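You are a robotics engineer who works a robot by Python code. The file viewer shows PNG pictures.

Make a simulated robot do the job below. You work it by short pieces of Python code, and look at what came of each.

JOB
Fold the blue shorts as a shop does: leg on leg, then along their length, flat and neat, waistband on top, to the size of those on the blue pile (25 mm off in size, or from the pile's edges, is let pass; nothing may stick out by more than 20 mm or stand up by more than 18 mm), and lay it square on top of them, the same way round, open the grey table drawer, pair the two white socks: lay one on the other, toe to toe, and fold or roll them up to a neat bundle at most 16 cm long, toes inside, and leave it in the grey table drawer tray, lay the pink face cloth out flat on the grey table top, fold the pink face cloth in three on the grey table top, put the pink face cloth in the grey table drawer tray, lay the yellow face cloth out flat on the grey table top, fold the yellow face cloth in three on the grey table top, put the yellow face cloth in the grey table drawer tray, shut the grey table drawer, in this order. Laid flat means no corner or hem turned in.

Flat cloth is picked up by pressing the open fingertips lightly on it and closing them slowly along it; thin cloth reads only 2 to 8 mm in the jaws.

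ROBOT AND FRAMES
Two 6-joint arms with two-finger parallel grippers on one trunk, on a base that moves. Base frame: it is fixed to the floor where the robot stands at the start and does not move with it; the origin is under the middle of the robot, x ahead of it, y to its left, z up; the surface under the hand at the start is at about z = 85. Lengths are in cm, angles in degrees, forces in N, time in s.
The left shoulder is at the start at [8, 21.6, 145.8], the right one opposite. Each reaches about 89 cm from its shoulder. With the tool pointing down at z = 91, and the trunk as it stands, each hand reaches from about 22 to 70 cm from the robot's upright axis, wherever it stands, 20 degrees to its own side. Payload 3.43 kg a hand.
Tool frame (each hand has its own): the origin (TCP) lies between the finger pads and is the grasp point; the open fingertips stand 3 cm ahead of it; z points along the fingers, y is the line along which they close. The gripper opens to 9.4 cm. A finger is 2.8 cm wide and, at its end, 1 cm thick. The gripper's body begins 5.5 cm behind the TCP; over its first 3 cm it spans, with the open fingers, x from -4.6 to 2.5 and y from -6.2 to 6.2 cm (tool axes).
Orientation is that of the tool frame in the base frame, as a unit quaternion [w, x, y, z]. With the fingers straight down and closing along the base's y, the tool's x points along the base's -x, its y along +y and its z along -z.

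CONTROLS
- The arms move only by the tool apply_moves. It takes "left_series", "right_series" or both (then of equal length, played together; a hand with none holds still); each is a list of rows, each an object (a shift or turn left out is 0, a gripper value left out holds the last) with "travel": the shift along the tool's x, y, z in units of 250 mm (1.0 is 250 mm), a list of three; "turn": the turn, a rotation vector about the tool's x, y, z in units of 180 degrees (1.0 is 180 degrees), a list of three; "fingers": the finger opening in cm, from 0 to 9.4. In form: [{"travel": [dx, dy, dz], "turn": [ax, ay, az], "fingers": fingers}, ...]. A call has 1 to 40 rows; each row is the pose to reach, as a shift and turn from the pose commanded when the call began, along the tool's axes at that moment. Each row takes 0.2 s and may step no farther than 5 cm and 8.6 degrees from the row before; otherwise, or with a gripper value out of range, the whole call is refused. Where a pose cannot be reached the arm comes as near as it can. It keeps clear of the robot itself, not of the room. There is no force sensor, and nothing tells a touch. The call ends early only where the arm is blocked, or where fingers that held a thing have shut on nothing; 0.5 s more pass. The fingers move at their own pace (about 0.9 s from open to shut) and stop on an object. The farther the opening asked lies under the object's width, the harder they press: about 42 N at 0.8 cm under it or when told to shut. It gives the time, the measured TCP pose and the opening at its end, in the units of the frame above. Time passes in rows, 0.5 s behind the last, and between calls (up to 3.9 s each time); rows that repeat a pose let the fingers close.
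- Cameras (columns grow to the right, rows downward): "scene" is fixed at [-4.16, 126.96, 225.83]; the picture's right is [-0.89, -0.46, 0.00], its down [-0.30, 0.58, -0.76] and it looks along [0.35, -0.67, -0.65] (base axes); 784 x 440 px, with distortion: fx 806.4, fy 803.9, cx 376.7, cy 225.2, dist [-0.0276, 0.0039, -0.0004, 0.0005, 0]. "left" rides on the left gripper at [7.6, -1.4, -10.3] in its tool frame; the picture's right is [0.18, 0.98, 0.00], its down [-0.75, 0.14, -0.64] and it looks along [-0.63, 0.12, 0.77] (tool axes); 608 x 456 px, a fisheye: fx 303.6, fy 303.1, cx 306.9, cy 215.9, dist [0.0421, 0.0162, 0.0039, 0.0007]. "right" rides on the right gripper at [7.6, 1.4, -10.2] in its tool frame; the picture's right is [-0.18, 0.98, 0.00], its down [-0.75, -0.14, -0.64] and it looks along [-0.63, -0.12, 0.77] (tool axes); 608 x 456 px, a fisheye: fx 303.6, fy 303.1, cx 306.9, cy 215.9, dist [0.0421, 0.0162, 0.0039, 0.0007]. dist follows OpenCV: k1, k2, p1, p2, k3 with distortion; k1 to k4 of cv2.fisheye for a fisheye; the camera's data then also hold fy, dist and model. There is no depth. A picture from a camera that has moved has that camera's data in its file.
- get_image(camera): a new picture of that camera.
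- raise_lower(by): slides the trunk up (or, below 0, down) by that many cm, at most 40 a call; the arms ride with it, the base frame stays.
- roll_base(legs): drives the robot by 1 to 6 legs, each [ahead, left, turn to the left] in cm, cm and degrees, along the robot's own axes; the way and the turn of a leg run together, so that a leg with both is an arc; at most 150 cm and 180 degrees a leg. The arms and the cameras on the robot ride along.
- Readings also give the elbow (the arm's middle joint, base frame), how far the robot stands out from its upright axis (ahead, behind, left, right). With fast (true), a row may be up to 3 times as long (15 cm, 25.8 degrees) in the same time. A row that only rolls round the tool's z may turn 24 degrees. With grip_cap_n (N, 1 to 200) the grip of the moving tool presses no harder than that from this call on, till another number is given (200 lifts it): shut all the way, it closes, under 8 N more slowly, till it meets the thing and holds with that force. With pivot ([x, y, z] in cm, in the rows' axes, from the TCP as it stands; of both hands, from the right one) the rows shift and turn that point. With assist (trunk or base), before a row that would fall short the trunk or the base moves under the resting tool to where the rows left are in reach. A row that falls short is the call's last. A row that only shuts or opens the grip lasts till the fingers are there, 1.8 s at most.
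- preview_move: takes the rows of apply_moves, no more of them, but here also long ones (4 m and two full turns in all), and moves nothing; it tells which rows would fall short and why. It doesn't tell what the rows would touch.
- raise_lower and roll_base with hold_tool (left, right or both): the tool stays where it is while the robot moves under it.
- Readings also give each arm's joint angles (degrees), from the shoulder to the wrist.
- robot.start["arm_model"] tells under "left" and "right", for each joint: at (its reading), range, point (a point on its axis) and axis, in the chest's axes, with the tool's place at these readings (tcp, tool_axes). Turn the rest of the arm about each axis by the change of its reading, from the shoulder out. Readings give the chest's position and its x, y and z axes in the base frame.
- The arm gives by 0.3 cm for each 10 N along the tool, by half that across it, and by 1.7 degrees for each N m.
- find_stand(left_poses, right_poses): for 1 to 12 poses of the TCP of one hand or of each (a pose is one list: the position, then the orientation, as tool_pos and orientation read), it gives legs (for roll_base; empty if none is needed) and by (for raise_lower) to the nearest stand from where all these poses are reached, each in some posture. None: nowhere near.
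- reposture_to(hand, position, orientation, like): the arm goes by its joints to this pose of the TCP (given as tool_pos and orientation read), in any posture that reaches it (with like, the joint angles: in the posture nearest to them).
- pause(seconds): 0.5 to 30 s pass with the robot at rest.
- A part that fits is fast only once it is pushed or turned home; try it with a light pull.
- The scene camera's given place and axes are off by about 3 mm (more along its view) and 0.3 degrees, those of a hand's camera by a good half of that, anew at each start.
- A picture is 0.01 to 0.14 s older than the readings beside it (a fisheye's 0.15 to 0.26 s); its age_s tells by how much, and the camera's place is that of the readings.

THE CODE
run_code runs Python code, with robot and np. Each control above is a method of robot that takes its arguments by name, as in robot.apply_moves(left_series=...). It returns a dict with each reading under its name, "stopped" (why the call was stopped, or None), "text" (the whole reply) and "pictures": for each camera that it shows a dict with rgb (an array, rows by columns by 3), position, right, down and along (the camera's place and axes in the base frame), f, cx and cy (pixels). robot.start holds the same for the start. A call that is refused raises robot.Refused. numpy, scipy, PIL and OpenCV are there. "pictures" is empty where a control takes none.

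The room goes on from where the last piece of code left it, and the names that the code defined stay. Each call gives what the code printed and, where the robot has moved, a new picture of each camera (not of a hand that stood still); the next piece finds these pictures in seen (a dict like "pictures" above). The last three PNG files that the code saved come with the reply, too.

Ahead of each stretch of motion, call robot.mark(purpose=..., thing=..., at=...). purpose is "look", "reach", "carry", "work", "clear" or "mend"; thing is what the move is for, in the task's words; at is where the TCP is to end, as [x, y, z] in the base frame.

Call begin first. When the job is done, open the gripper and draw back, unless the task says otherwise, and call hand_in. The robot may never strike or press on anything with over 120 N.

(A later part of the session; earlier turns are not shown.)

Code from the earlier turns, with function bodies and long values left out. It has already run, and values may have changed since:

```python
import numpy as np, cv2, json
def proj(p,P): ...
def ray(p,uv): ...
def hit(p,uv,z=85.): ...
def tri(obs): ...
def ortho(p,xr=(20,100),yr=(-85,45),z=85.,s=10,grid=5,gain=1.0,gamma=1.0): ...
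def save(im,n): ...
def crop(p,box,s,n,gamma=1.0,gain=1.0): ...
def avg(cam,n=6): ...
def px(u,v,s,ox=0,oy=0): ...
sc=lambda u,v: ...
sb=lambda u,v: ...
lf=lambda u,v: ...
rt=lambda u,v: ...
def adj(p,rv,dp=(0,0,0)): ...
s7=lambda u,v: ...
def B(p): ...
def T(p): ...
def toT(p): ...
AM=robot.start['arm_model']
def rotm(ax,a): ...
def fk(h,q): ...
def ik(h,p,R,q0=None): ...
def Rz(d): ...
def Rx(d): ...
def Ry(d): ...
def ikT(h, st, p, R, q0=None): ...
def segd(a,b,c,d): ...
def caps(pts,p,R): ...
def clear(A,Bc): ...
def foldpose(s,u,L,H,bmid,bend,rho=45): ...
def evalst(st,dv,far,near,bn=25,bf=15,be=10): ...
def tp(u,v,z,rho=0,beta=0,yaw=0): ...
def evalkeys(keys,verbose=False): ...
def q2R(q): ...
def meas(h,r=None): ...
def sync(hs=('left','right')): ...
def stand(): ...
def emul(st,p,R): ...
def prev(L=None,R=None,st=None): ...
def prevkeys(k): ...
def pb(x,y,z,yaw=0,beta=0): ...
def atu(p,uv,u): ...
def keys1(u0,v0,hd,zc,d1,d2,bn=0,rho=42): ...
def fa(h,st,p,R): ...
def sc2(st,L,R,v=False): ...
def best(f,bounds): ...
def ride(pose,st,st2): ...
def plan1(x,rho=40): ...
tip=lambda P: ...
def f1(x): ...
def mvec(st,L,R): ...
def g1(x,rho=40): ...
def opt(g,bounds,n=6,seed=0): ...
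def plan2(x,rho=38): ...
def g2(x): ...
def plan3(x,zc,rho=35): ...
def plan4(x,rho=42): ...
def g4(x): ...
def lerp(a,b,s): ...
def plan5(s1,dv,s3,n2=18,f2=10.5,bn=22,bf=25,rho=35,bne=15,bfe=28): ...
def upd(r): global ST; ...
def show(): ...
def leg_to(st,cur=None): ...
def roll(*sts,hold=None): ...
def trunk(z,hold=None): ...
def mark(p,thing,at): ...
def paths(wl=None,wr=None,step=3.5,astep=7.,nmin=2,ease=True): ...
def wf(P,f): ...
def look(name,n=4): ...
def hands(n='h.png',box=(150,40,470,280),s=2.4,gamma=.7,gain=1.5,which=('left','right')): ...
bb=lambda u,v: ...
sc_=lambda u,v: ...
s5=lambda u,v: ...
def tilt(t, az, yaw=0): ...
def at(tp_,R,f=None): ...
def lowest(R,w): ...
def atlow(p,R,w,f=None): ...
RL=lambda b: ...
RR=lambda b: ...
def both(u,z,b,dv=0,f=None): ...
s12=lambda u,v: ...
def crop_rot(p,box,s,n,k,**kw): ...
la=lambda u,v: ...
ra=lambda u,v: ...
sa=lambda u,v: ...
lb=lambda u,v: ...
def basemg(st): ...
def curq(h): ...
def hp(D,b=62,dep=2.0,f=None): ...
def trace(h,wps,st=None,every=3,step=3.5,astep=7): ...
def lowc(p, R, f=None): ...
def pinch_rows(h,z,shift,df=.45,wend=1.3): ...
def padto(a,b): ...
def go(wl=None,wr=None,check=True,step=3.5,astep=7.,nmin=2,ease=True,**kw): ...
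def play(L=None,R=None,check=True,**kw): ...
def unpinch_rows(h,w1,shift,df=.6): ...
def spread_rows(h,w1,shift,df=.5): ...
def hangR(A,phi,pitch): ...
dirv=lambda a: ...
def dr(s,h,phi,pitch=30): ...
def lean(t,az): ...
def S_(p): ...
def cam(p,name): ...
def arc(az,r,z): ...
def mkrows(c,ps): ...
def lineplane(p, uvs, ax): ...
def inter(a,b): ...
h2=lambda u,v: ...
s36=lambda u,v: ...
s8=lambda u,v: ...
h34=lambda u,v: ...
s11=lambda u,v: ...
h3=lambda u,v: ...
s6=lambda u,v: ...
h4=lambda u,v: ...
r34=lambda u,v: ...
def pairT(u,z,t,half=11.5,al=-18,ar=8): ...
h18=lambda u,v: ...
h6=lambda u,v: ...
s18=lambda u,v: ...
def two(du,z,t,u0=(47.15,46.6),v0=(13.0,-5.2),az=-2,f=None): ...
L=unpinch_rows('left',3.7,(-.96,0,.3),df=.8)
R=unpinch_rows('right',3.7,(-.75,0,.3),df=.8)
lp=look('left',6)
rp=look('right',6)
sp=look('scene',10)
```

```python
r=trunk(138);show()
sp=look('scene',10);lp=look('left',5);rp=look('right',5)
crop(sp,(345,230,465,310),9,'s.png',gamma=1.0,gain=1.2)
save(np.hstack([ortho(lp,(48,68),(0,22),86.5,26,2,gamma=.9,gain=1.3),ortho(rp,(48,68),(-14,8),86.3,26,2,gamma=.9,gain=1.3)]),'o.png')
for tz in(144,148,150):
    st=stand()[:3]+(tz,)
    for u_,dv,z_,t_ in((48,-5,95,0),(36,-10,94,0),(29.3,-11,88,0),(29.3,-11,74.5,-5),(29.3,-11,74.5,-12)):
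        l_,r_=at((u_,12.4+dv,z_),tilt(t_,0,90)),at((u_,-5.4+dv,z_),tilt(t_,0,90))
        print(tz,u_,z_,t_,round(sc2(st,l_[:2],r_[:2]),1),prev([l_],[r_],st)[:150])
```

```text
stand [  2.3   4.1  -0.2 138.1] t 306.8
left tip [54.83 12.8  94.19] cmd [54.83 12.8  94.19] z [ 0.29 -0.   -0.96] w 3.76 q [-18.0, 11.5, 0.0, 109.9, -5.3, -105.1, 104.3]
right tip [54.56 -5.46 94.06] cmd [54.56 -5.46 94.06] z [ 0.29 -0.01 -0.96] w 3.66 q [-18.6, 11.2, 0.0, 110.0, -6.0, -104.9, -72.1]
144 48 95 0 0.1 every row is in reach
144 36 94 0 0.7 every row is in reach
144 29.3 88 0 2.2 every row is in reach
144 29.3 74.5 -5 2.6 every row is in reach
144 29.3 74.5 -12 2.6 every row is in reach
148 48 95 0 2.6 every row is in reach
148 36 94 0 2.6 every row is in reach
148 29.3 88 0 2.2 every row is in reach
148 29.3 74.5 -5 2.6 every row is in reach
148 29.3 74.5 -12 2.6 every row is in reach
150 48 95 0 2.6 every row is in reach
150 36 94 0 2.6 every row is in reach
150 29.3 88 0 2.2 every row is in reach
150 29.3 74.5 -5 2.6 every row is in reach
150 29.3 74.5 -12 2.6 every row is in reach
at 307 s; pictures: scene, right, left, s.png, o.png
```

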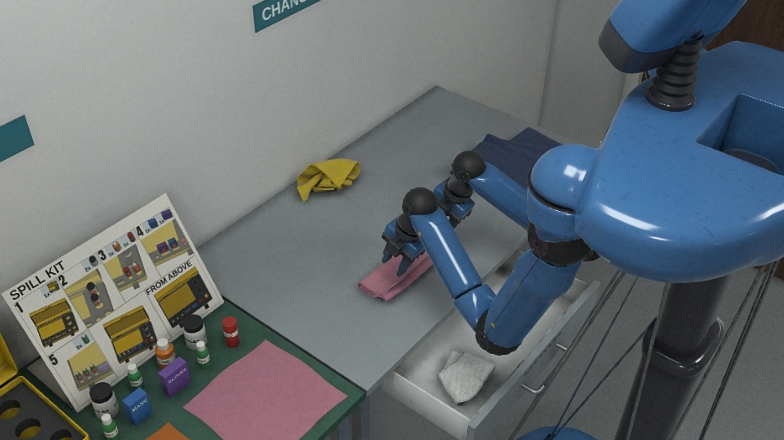

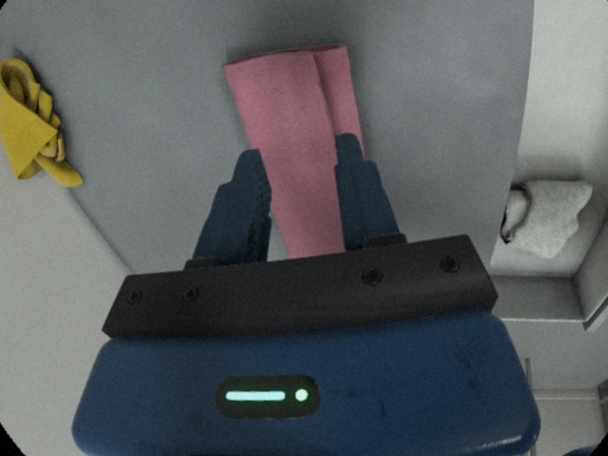

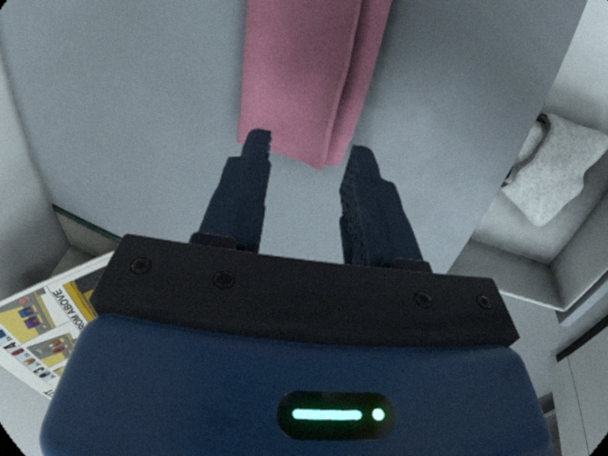

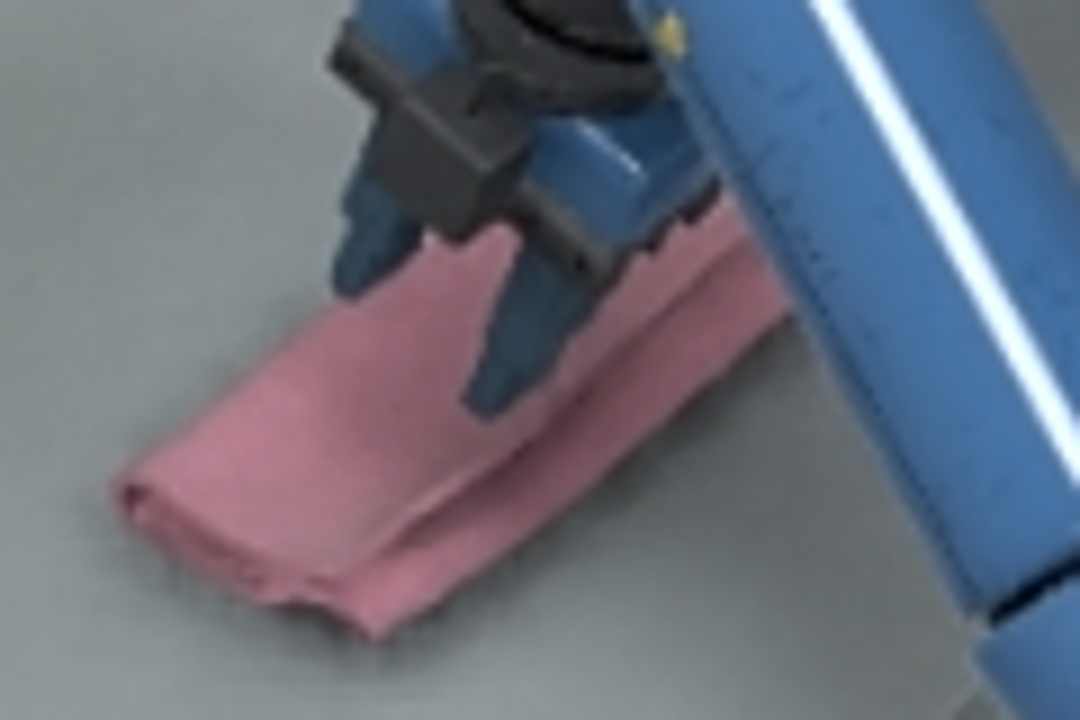

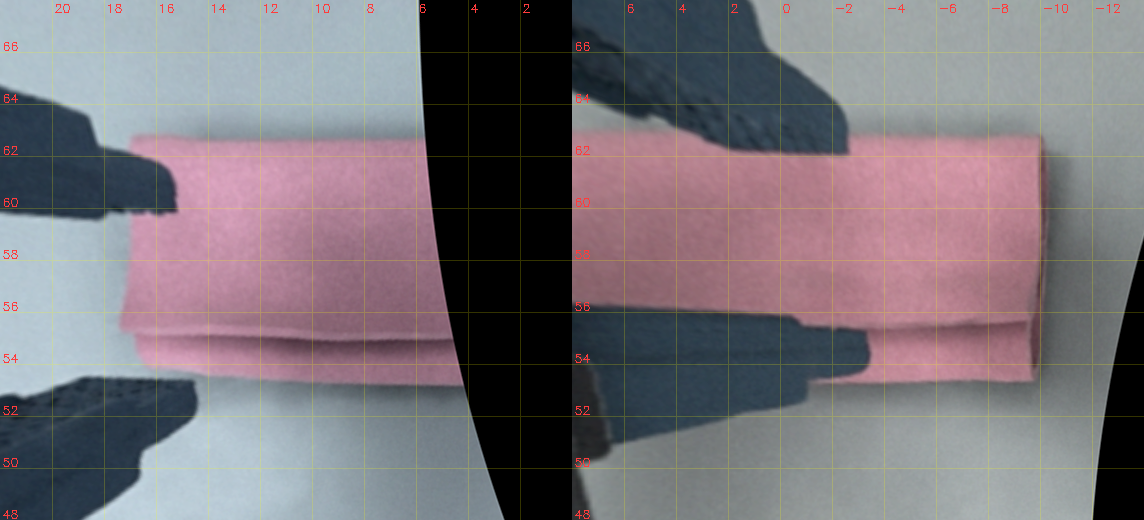

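```python
def cornerpose(u,v,z,t,w,sg,f=None,az=0):
    # (u,z): pad corner of the finger that stands on the cloth; sg=+1: other finger on the far side
    R=tilt(t,az,90);a=np.array([np.cos(np.radians(t)),0,np.sin(np.radians(t))]);a=Rz(az)@a
    return at(np.array([u,v,z])+sg*a*w/2,R,f)
UL,UR=59.15,58.95;VL,VR=12.0,-5.0
wl=[cornerpose(UL-.3,VL,89.5,-6,4.5,1,4.5),cornerpose(UL,VL,87.2,-13,4.5,1),cornerpose(UL,VL,86.0,-13,4.5,1)]
wr=[cornerpose(UR-.3,VR,89.5,-6,4.5,1,4.5),cornerpose(UR,VR,87.2,-13,4.5,1),cornerpose(UR,VR,86.0,-13,4.5,1)]
L,R=paths(wl,wr,1.5,6)
ws_=[4.1,3.7,3.3,2.9,2.5,2.1,1.7,0,0,0];we=[4.4,4.1,3.7,3.3,2.9,2.5,2.1,1.7,1.2,1.0];ts=np.linspace(-13.5,-20,10)
L2=[cornerpose(UL,VL,86.0,t,w,1,f) for f,w,t in zip(ws_,we,ts)];R2_=[cornerpose(UR,VR,86.0,t,w,1,f) for f,w,t in zip(ws_,we,ts)]
print(prev(L+L2,R+R2_),min(sc2(stand(),a[:2],b[:2]) for a,b in zip(L+L2,R+R2_)))
mark('reach','the pink face cloth',(61,12,88.5))
r=play(L,R);show()
hands('h1.png',box=(170,50,450,220),s=2.6,gamma=.8,gain=1.3)
r=play(L2,R2_);show()
hands('h2.png',box=(170,50,450,220),s=2.6,gamma=.8,gain=1.3)
sp=look('scene',4);crop(sp,(340,230,470,320),8,'s.png',gamma=.9)
```

```text
Traceback (most recent call last):
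  File "code135", line 11, in <module>
    print(prev(L+L2,R+R2_),min(sc2(stand(),a[:2],b[:2]) for a,b in zip(L+L2,R+R2_)))
                           ~~~^^^^^^^^^^^^^^^^^^^^^^^^^^^^^^^^^^^^^^^^^^^^^^^^^^^^^
  File "code135", line 11, in <genexpr>
    print(prev(L+L2,R+R2_),min(sc2(stand(),a[:2],b[:2]) for a,b in zip(L+L2,R+R2_)))
                               ~~~^^^^^^^^^^^^^^^^^^^^^
  File "code15", line 31, in sc2
    a,pa=fa('left',st,*L);b,pb_=fa('right',st,*R)
         ~~^^^^^^^^^^^^^^
  File "code15", line 13, in fa
    Dc=min(D,L1+L2-1e-3)
             ~~^~~
ValueError: setting an array element with a sequence. The requested array has an inhomogeneous shape after 2 dimensions. The detected shape was (10, 3) + inhomogeneous part.
at 307 s; pictures: scene
```

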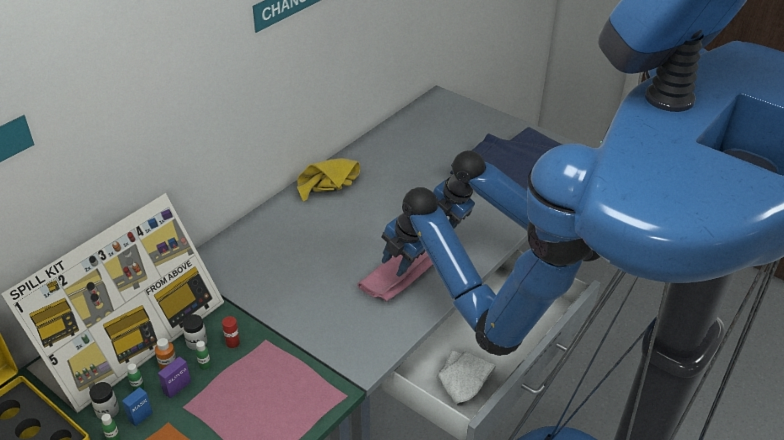

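```python
_m=AM['left'];L1=np.linalg.norm(np.array(_m['point'][3])-np.array(_m['point'][1]));L2=np.linalg.norm(np.array(_m['point'][5])-np.array(_m['point'][3]));print(L1,L2)
VL,VR=12.4,-5.4
wl=[cornerpose(UL-.3,VL,89.5,-6,4.5,1,4.5),cornerpose(UL,VL,87.2,-13,4.5,1),cornerpose(UL,VL,86.0,-13,4.5,1)]
wr=[cornerpose(UR-.3,VR,89.5,-6,4.5,1,4.5),cornerpose(UR,VR,87.2,-13,4.5,1),cornerpose(UR,VR,86.0,-13,4.5,1)]
L,R=paths(wl,wr,1.5,6)
Lc=[cornerpose(UL,VL,86.0,t,w,1,f) for f,w,t in zip(ws_,we,ts)];Rc=[cornerpose(UR,VR,86.0,t,w,1,f) for f,w,t in zip(ws_,we,ts)]
t_=prev(L+Lc,R+Rc);print(t_,min(sc2(stand(),a[:2],b[:2]) for a,b in zip(L+Lc,R+Rc)));assert 'every row' in t_
mark('reach','the pink face cloth',(61,12,88.5))
r=play(L,R);show()
hands('h1.png',box=(170,50,450,220),s=2.6,gamma=.8,gain=1.3)
r=play(Lc,Rc);show()
hands('h2.png',box=(170,50,450,220),s=2.6,gamma=.8,gain=1.3)
sp=look('scene',4);crop(sp,(340,230,470,320),8,'s.png',gamma=.9)
```

```text
36.42998215755808 31.966973582120655
every row is in reach 2.603234655256305
stand [  2.3   4.1  -0.2 138.1] t 309.3
left tip [61.4  12.3  85.75] cmd [61.34 12.4  85.49] z [-0.22 -0.   -0.98] w 4.52 q [-12.7, 40.6, 0.0, 48.1, 3.0, -101.2, 103.0]
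right tip [61.13 -5.4  85.75] cmd [61.14 -5.4  85.49] z [-0.22 -0.01 -0.97] w 4.44 q [-12.7, 40.3, 0.0, 48.6, 2.5, -101.7, -77.3]
stand [  2.3   4.1  -0.2 138.1] t 311.8
left tip [59.66 12.34 85.93] cmd [59.62 12.4  85.83] z [-0.35 -0.   -0.94] w 1.2 q [-12.4, 43.8, 0.0, 41.1, 4.7, -104.6, 103.0]
right tip [59.5  -5.4  85.94] cmd [59.42 -5.4  85.83] z [-0.34 -0.   -0.94] w 0.68 q [-12.5, 43.2, 0.0, 42.4, 4.0, -105.0, -77.2]
at 312 s; pictures: scene, right, left, h1.png, h2.png, s.png
```

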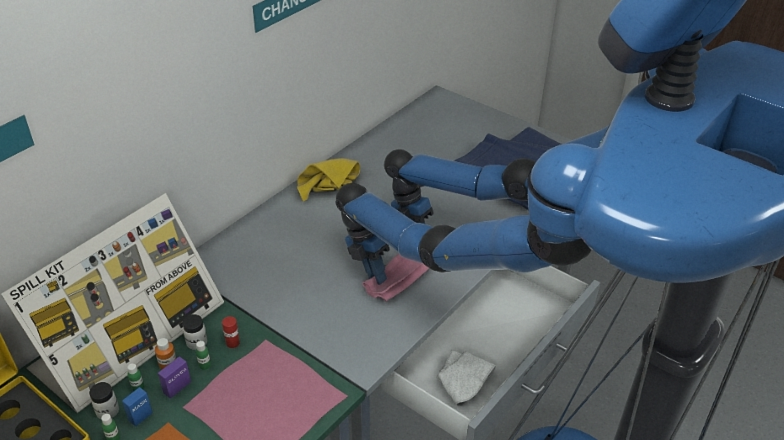

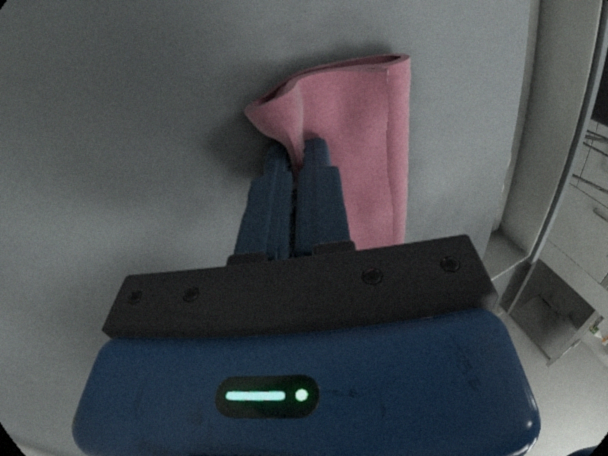

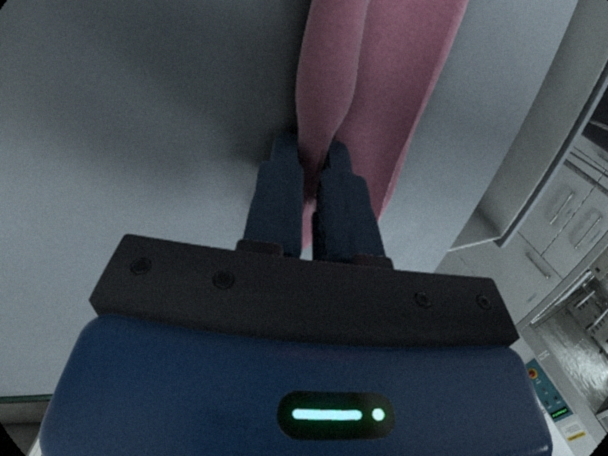

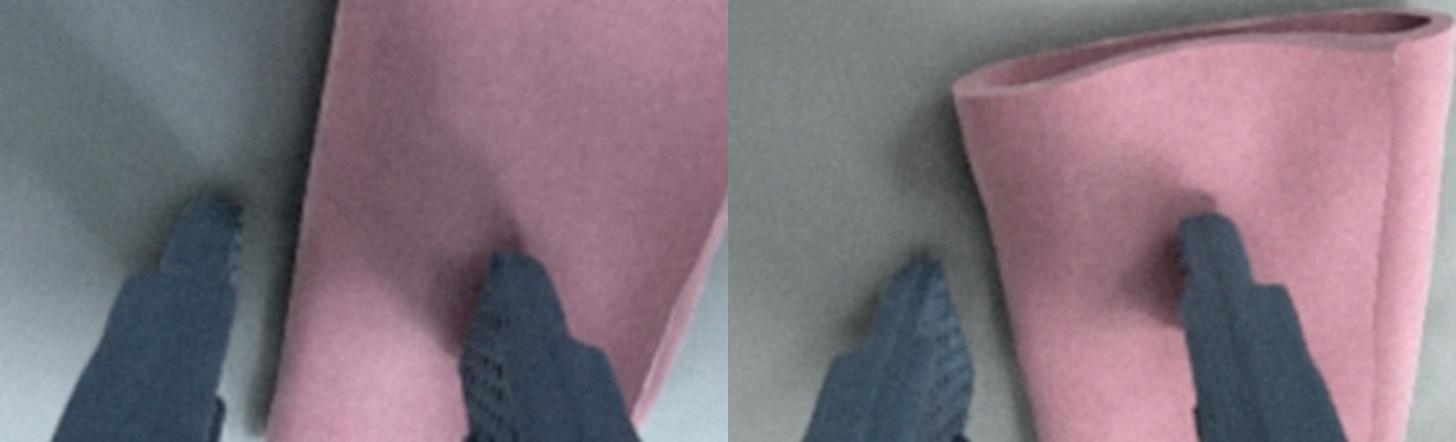

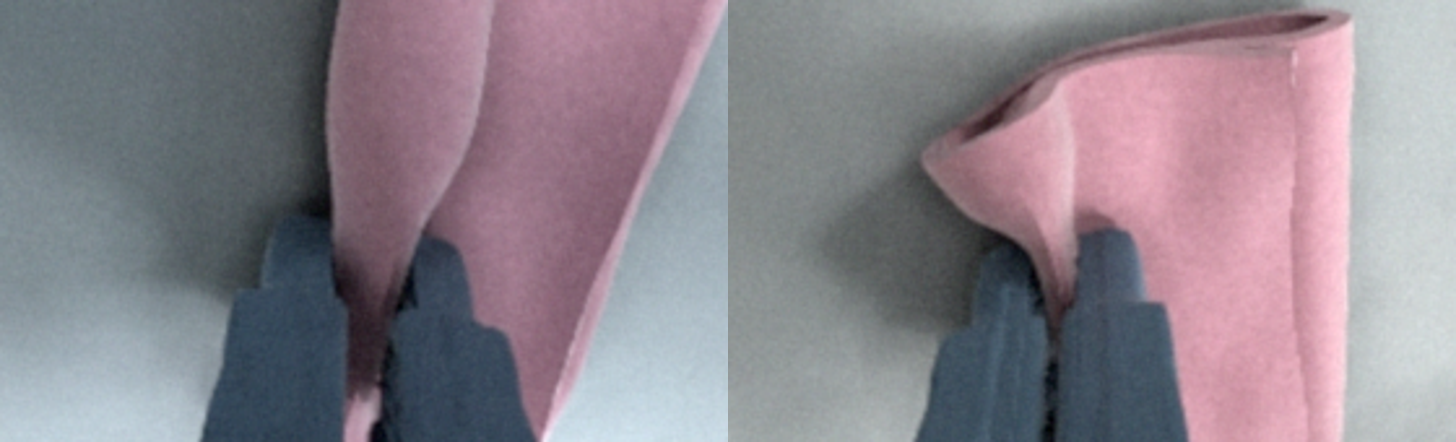

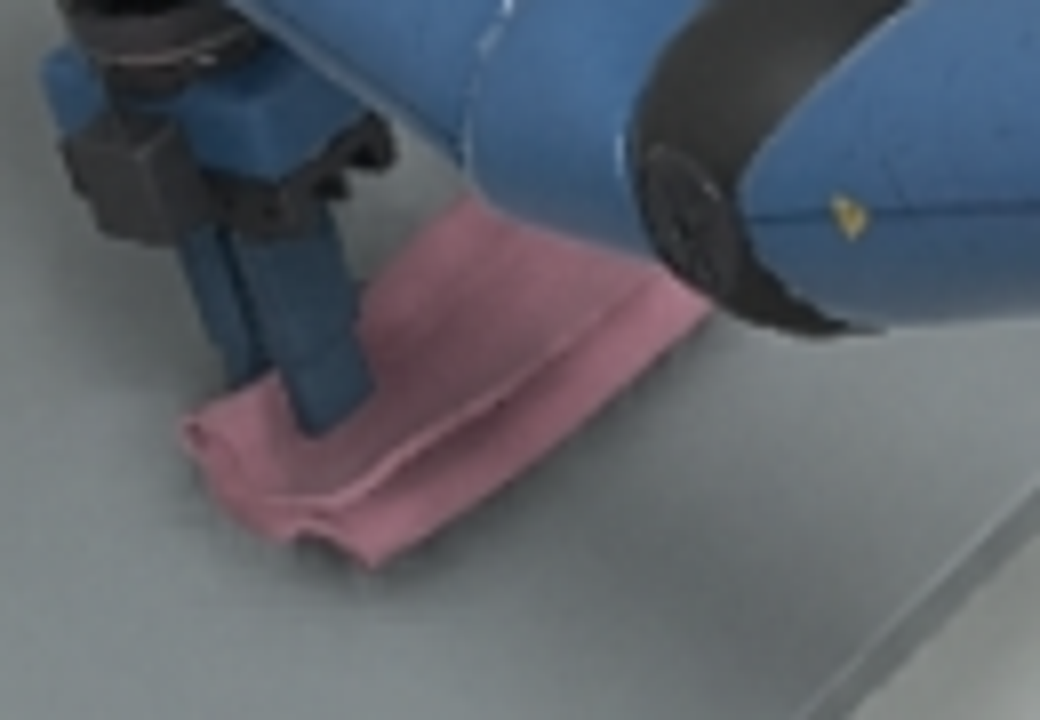

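```python
mark('carry','the pink face cloth',(60.6,12.4,95))
r=trunk(142);show()
hands('h2.png',box=(170,30,450,220),s=2.6,gamma=.8,gain=1.3)
sp=look('scene',4);crop(sp,(340,220,470,320),8,'s.png',gamma=.9)
```

```text
stand [  2.3   4.1  -0.2 142. ] t 312.9
left tip [59.69 12.34 89.72] cmd [59.69 12.34 89.72] z [-0.34 -0.   -0.94] w 1.2 q [-12.4, 43.7, 0.0, 41.3, 4.6, -104.6, 103.0]
right tip [59.54 -5.35 89.75] cmd [59.54 -5.35 89.75] z [-0.34 -0.01 -0.94] w 0.68 q [-12.6, 43.3, 0.0, 42.3, 4.0, -104.9, -77.2]
at 313 s; pictures: scene, right, left, h2.png, s.png
```

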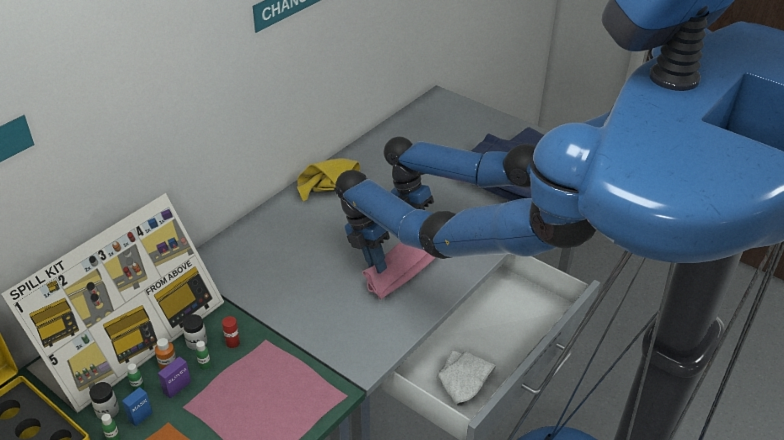

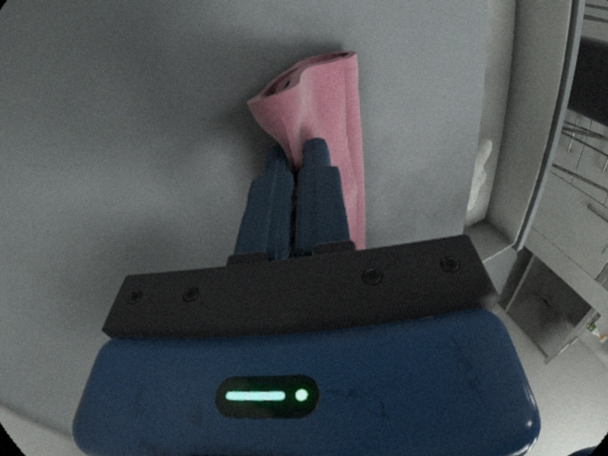

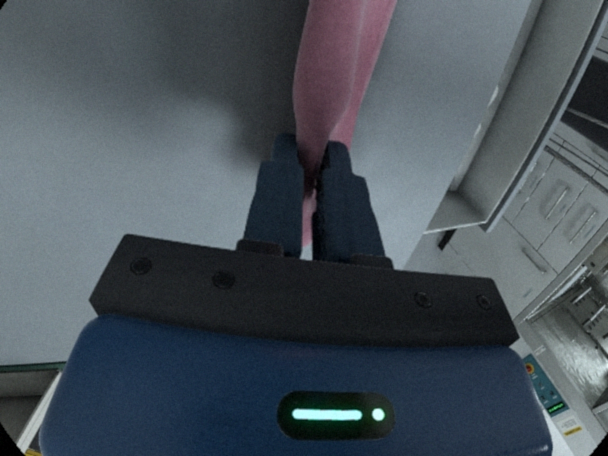

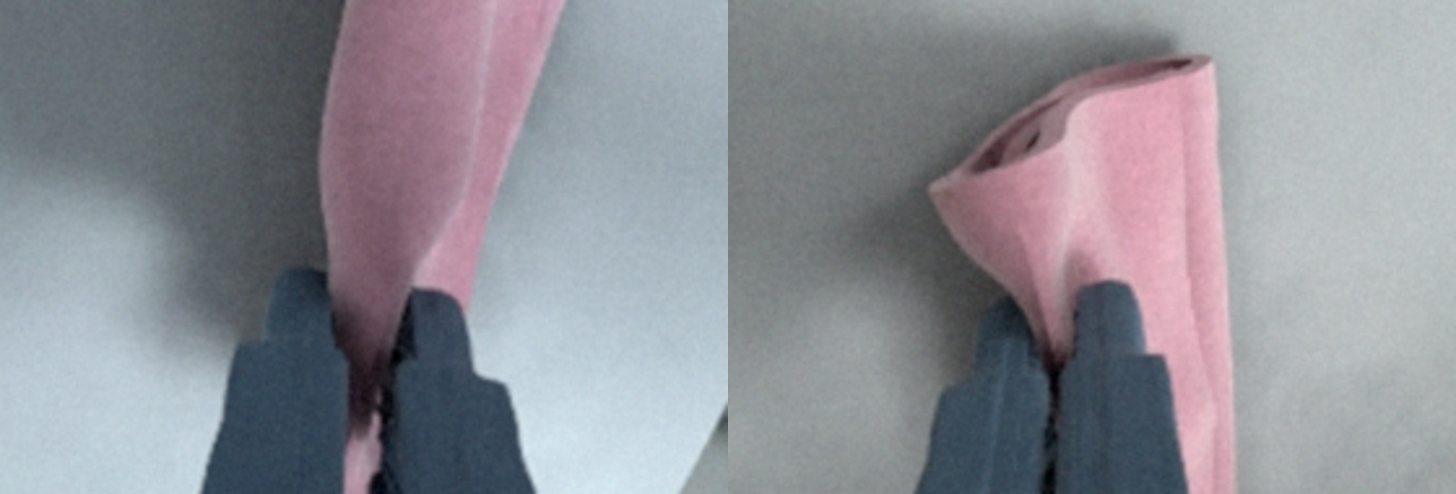

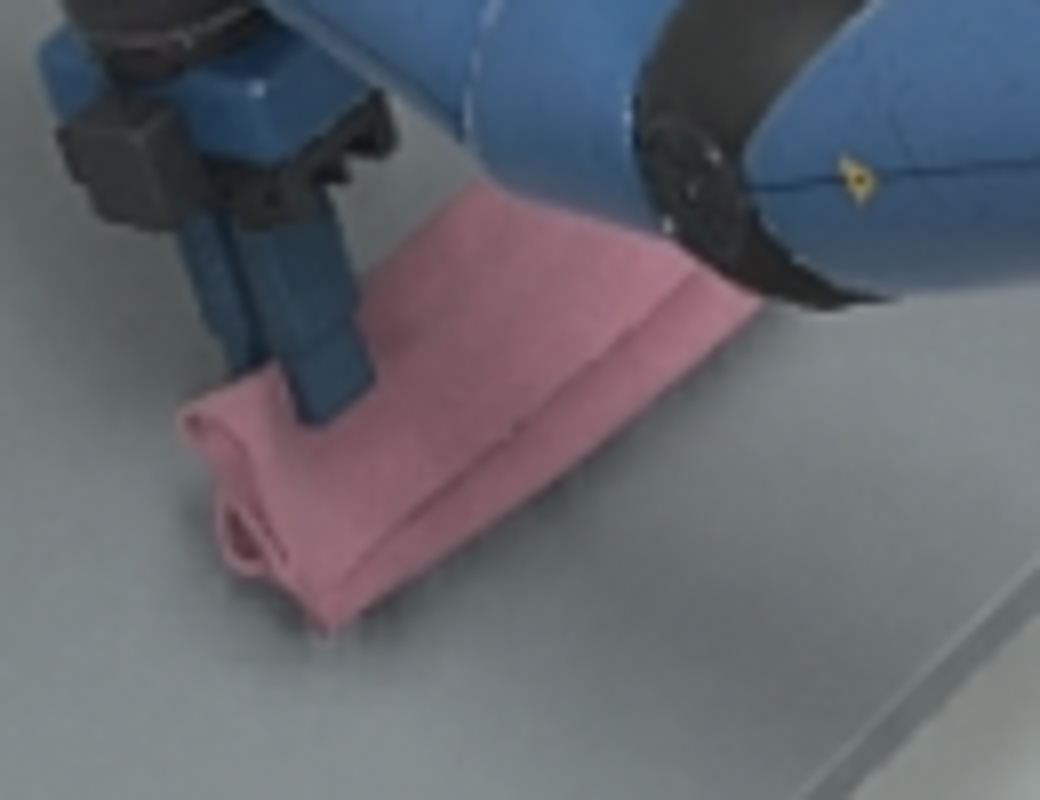

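```python
r=trunk(146)
def strip(u,dv,z,t): return at((u+.1,12.4+dv,z),tilt(t,0,90)),at((u-.1,-5.4+dv,z),tilt(t,0,90))
ws=[strip(*a) for a in((51,-3.5,93.6,-5),(39,-9,93,0),(29.5,-11,89,-1),(25.2,-11,82.5,-5),(25.2,-11,78.8,-9),(27,-11,75.8,-13),(28.6,-11,74.0,-15))]
L,R=paths([w[0] for w in ws],[w[1] for w in ws],2.2,5);print(len(L),prev(L,R),min(sc2(stand(),a[:2],b[:2]) for a,b in zip(L,R)))
mark('carry','the pink face cloth',(29.4,1.4,76.9))
r=play(L,R);show()
hands('h2.png',box=(120,20,480,240),s=2.0,gamma=.9,gain=1.1)
sp=look('scene',4);crop(sp,(400,250,620,430),5,'s.png',gamma=1.0)
```

```text
27 every row is in reach -0.8798976731377763
stand [  2.3   4.1  -0.2 146. ] t 320.0
left tip [28.76  1.36 73.93] cmd [28.7  1.4 74. ] z [-0.25 -0.   -0.97] w 1.2 q [-44.0, 2.4, 0.0, 69.6, 10.4, -82.7, 132.0]
right tip [ 28.51 -16.42  74.26] cmd [ 28.5 -16.4  74. ] z [-0.26  0.   -0.97] w 0.66 q [-3.4, -12.9, 0.0, 85.7, 0.8, -87.9, -87.2]
at 320 s; pictures: scene, right, left, h2.png, s.png
```

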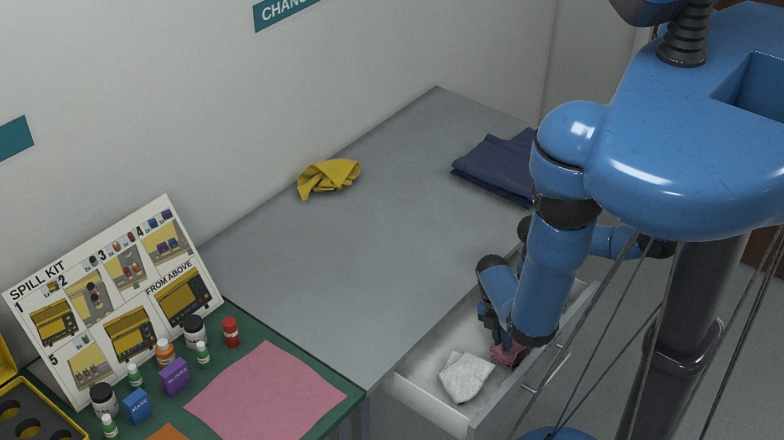

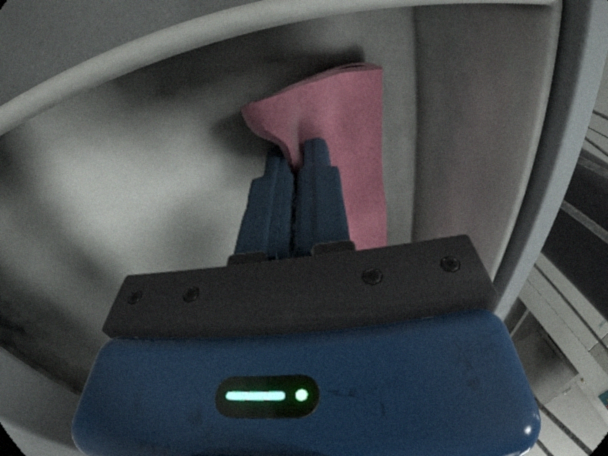

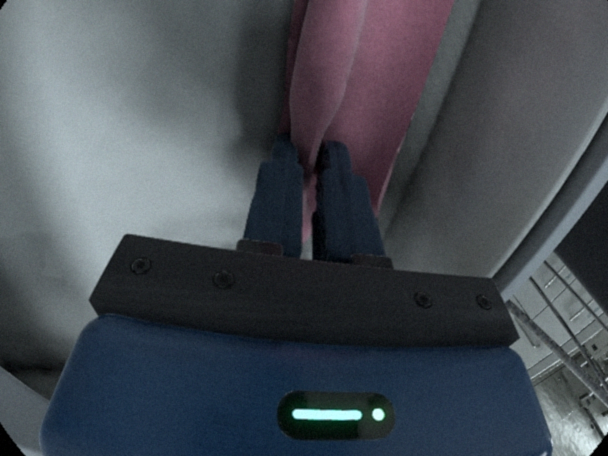

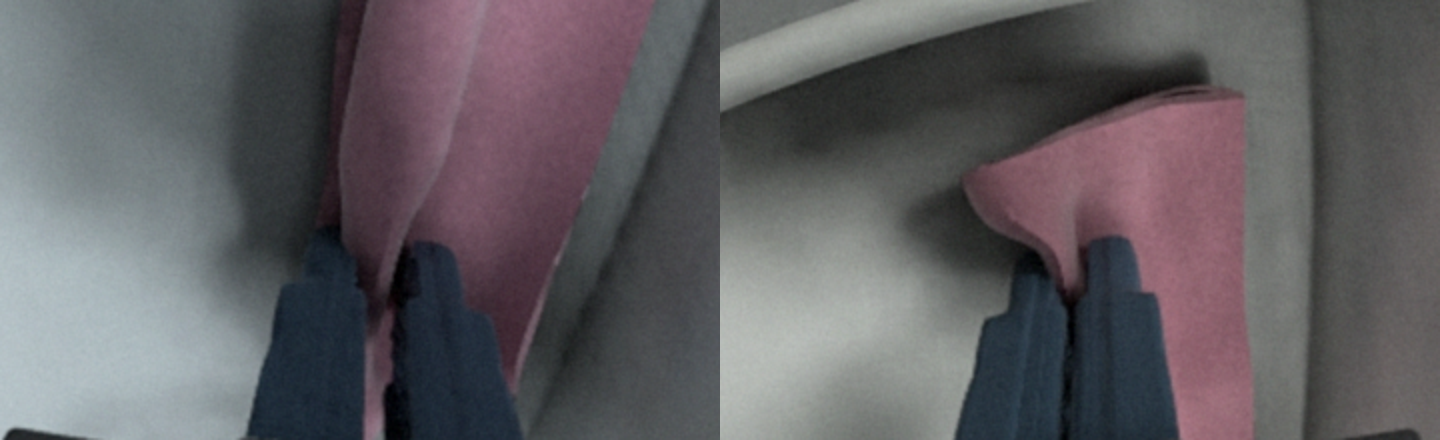

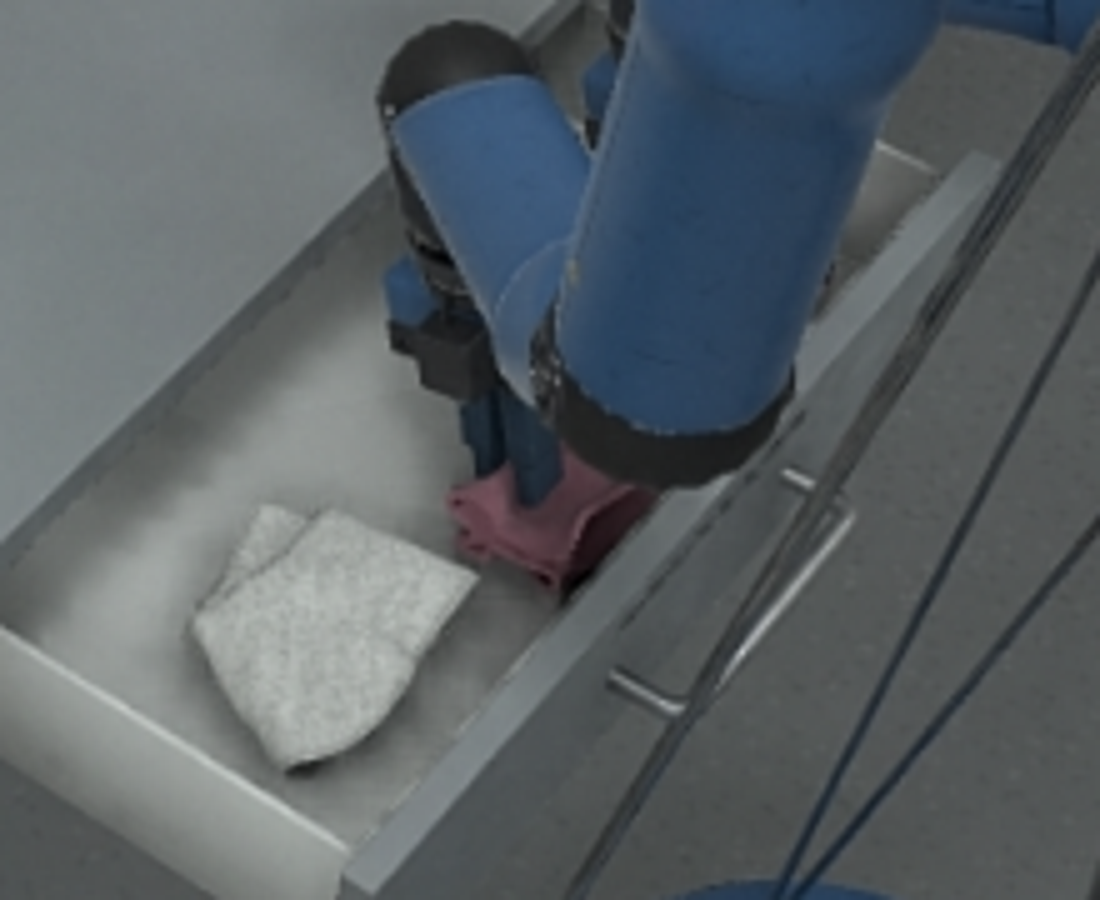

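```python
sp=look('scene',20);lp=look('left',8);rp=look('right',8)
crop(sp,(482,335,535,378),20,'s.png',gamma=.8,gain=1.5)
save(np.hstack([ortho(lp,(18,36),(-8,10),73.6,32,2,gamma=.8,gain=1.3),ortho(rp,(18,36),(-25,-7),73.6,32,2,gamma=.8,gain=1.3)]),'o.png')
crop(rp,(220,40,420,180),6,'r.png',gamma=.7,gain=1.5)
```

```text
at 320 s; pictures: s.png, o.png, r.png
```

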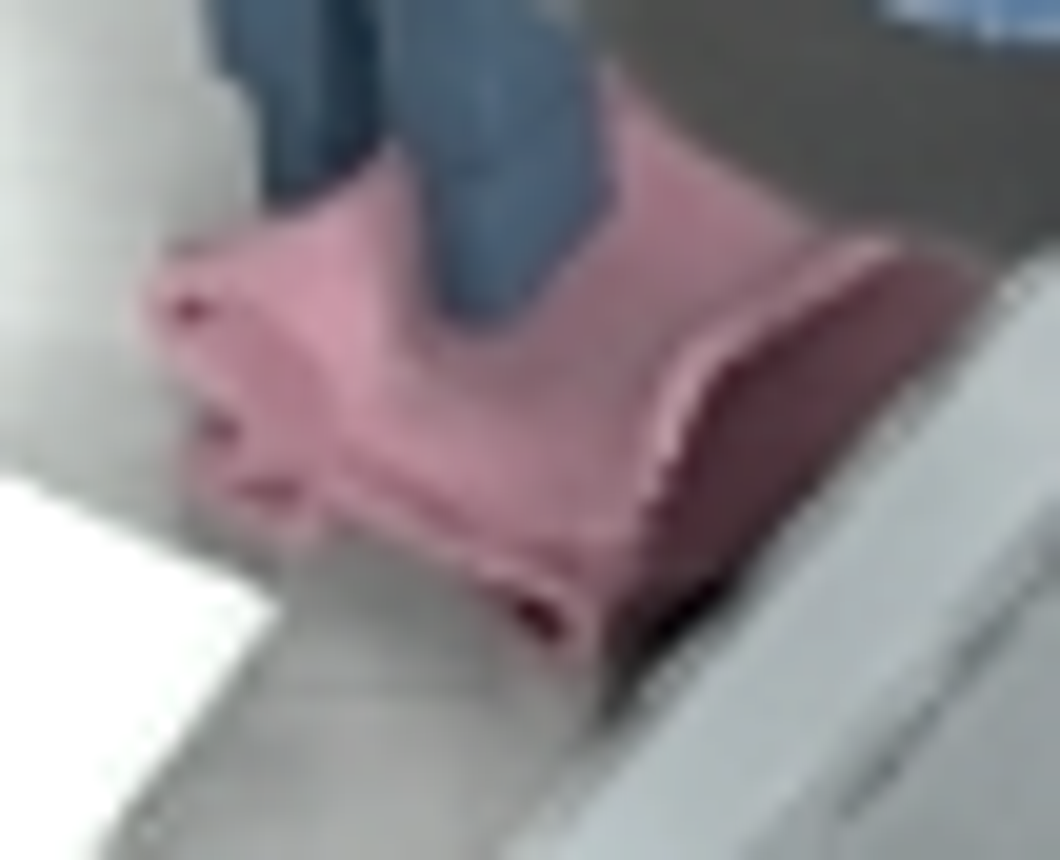

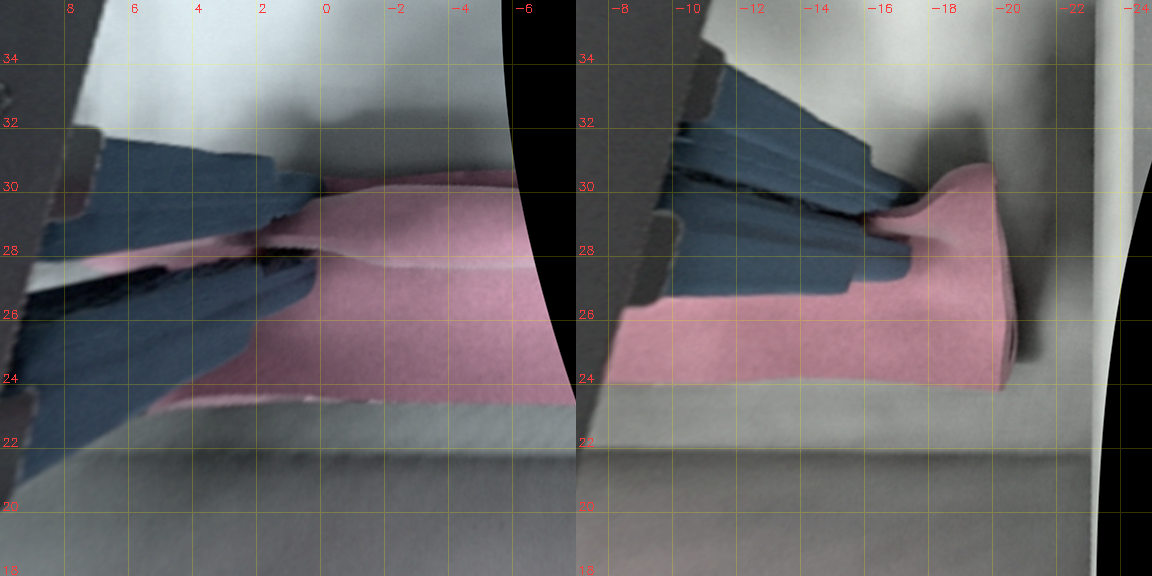

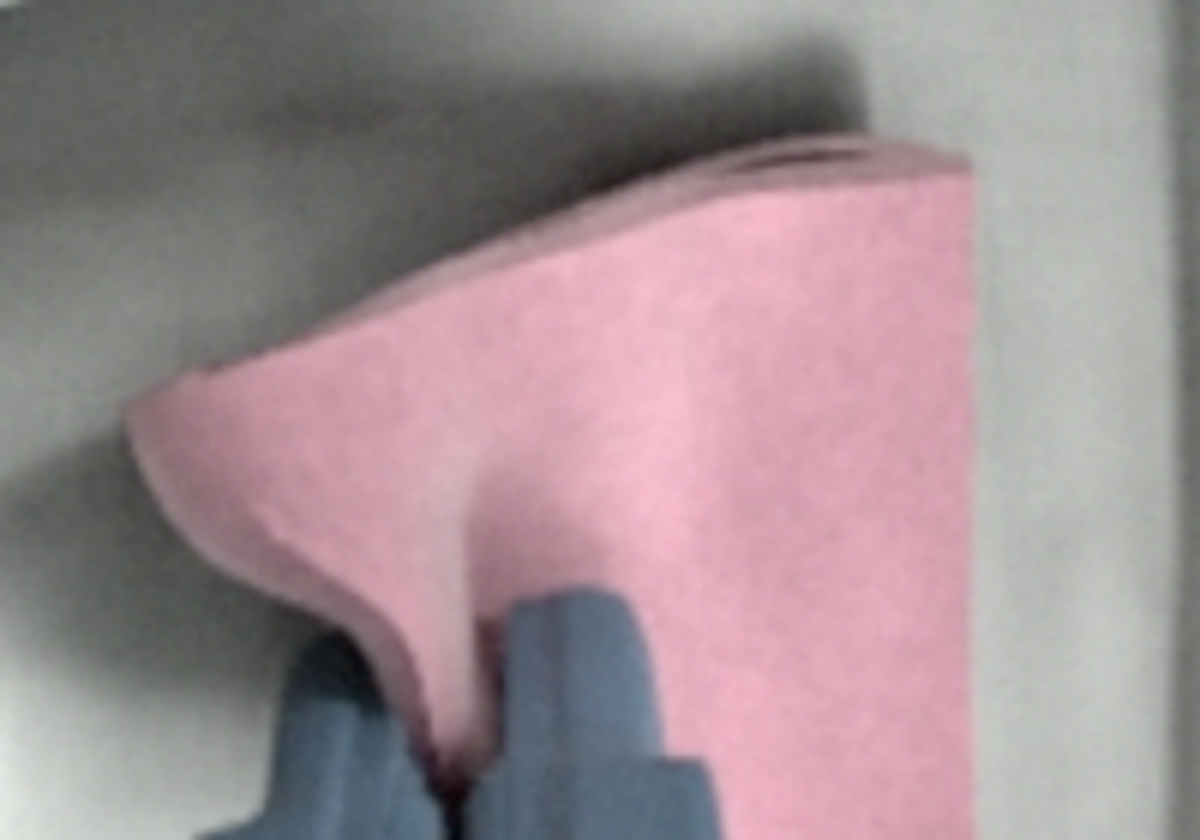

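```python
L=unpinch_rows('left',5.3,(.97,0,.24),df=.8);R=unpinch_rows('right',5.3,(.97,0,.3),df=.8)
mark('clear','the pink face cloth',(31.5,1.4,77.5))
r=play(L,R);show()
sp=look('scene',12);lp=look('left',6);rp=look('right',6)
crop(sp,(475,330,535,378),18,'s.png',gamma=.8,gain=1.5)
save(np.hstack([ortho(lp,(18,38),(-8,10),73.8,30,2,gamma=.8,gain=1.3),ortho(rp,(18,38),(-25,-7),73.8,30,2,gamma=.8,gain=1.3)]),'o.png')
```

```text
stand [  2.3   4.1  -0.2 146. ] t 321.8
left tip [30.69  1.44 74.43] cmd [30.69  1.4  74.49] z [-0.26 -0.01 -0.97] w 5.32 q [-41.6, 4.4, 0.0, 68.2, 10.2, -83.7, 129.9]
right tip [ 30.75 -16.47  74.88] cmd [ 30.75 -16.4   74.7 ] z [-0.26  0.   -0.97] w 5.28 q [-2.9, -10.0, 0.0, 84.4, 0.8, -89.4, -87.5]
at 322 s; pictures: scene, right, left, s.png, o.png
```

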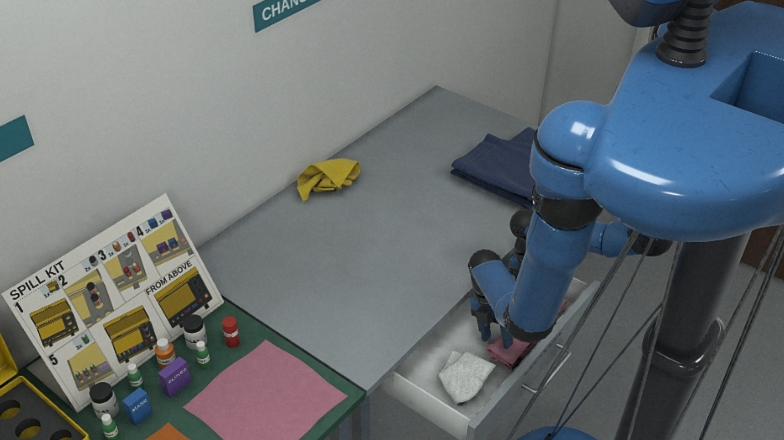

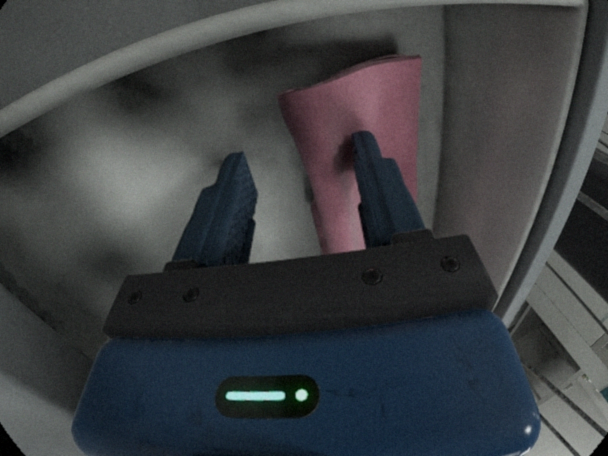

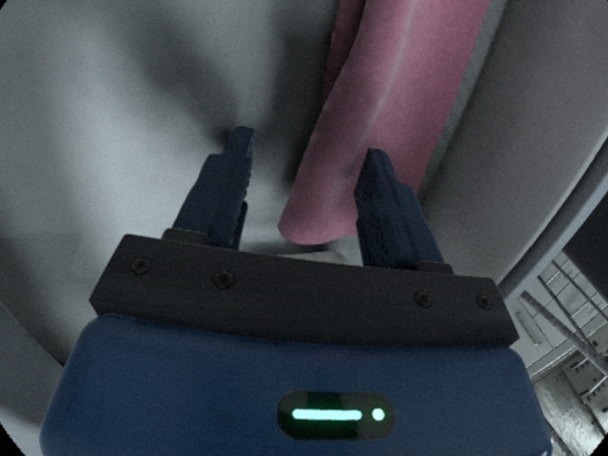

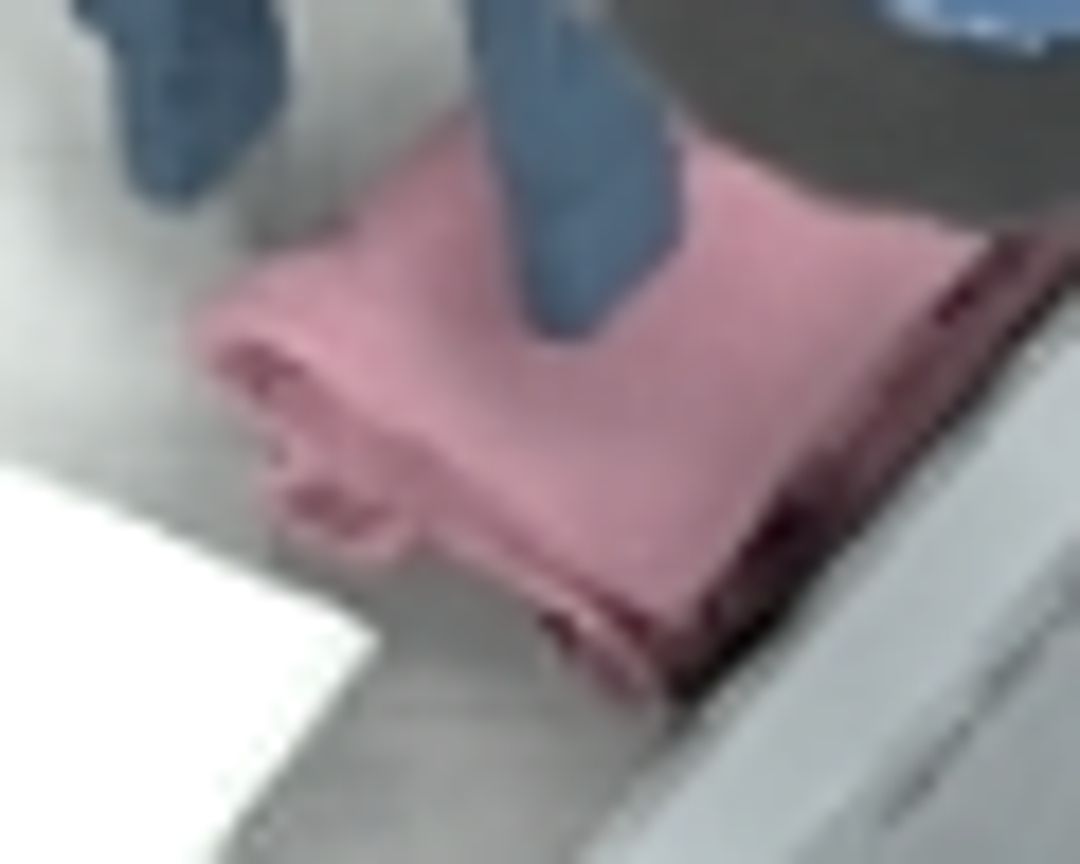

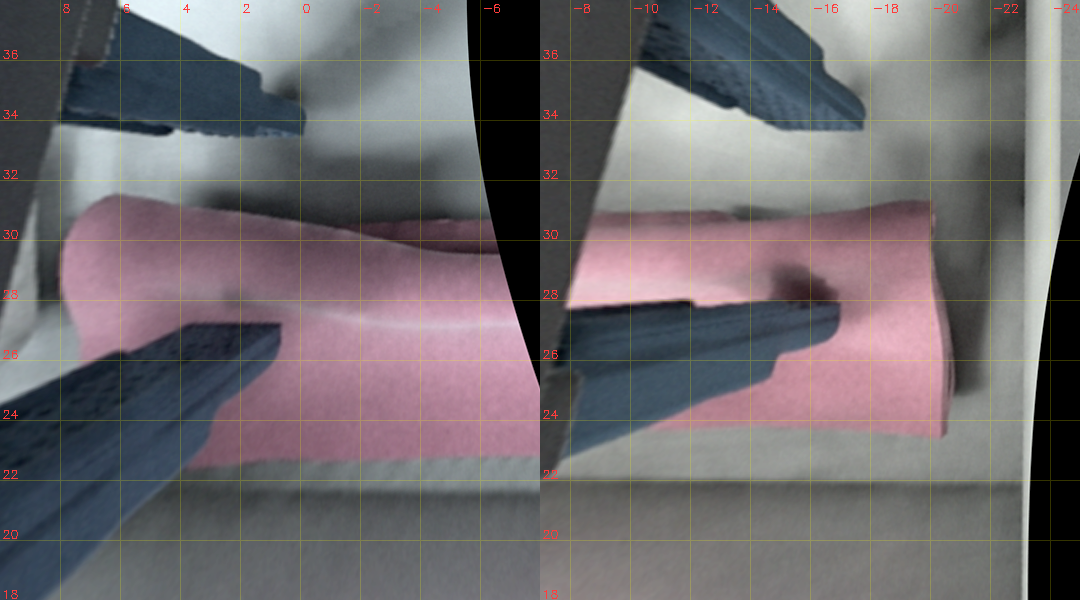

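```python
r=go([at((31.2,1.4,77),tilt(-14,0,90)),at((31.5,2.0,81),tilt(-10,0,90))],[at((31.2,-16.4,77),tilt(-14,0,90)),at((31.5,-17.0,81),tilt(-10,0,90))],step=1.8);show()
sp=look('scene',16);lp=look('left',8);rp=look('right',8)
crop(sp,(475,320,545,378),16,'s.png',gamma=.8,gain=1.5)
hands('h2.png',box=(230,0,500,260),s=2.8,gamma=.8,gain=1.3)
save(np.hstack([ortho(lp,(18,38),(-8,10),73.8,30,2,gamma=.8,gain=1.3),ortho(rp,(18,38),(-25,-3),73.8,30,2,gamma=.8,gain=1.3)]),'o.png')
```

```text
stand [  2.3   4.1  -0.2 146. ] t 323.3
left tip [31.45  2.03 80.97] cmd [31.5  2.  81. ] z [-0.17 -0.   -0.98] w 5.32 q [-42.3, -1.1, 0.0, 87.6, 6.8, -93.9, 132.3]
right tip [ 31.42 -17.03  81.18] cmd [ 31.5 -17.   81. ] z [-0.17  0.   -0.99] w 5.28 q [-1.9, -15.1, 0.0, 101.4, 0.2, -96.2, -88.4]
at 323 s; pictures: scene, right, left, s.png, h2.png, o.png
```

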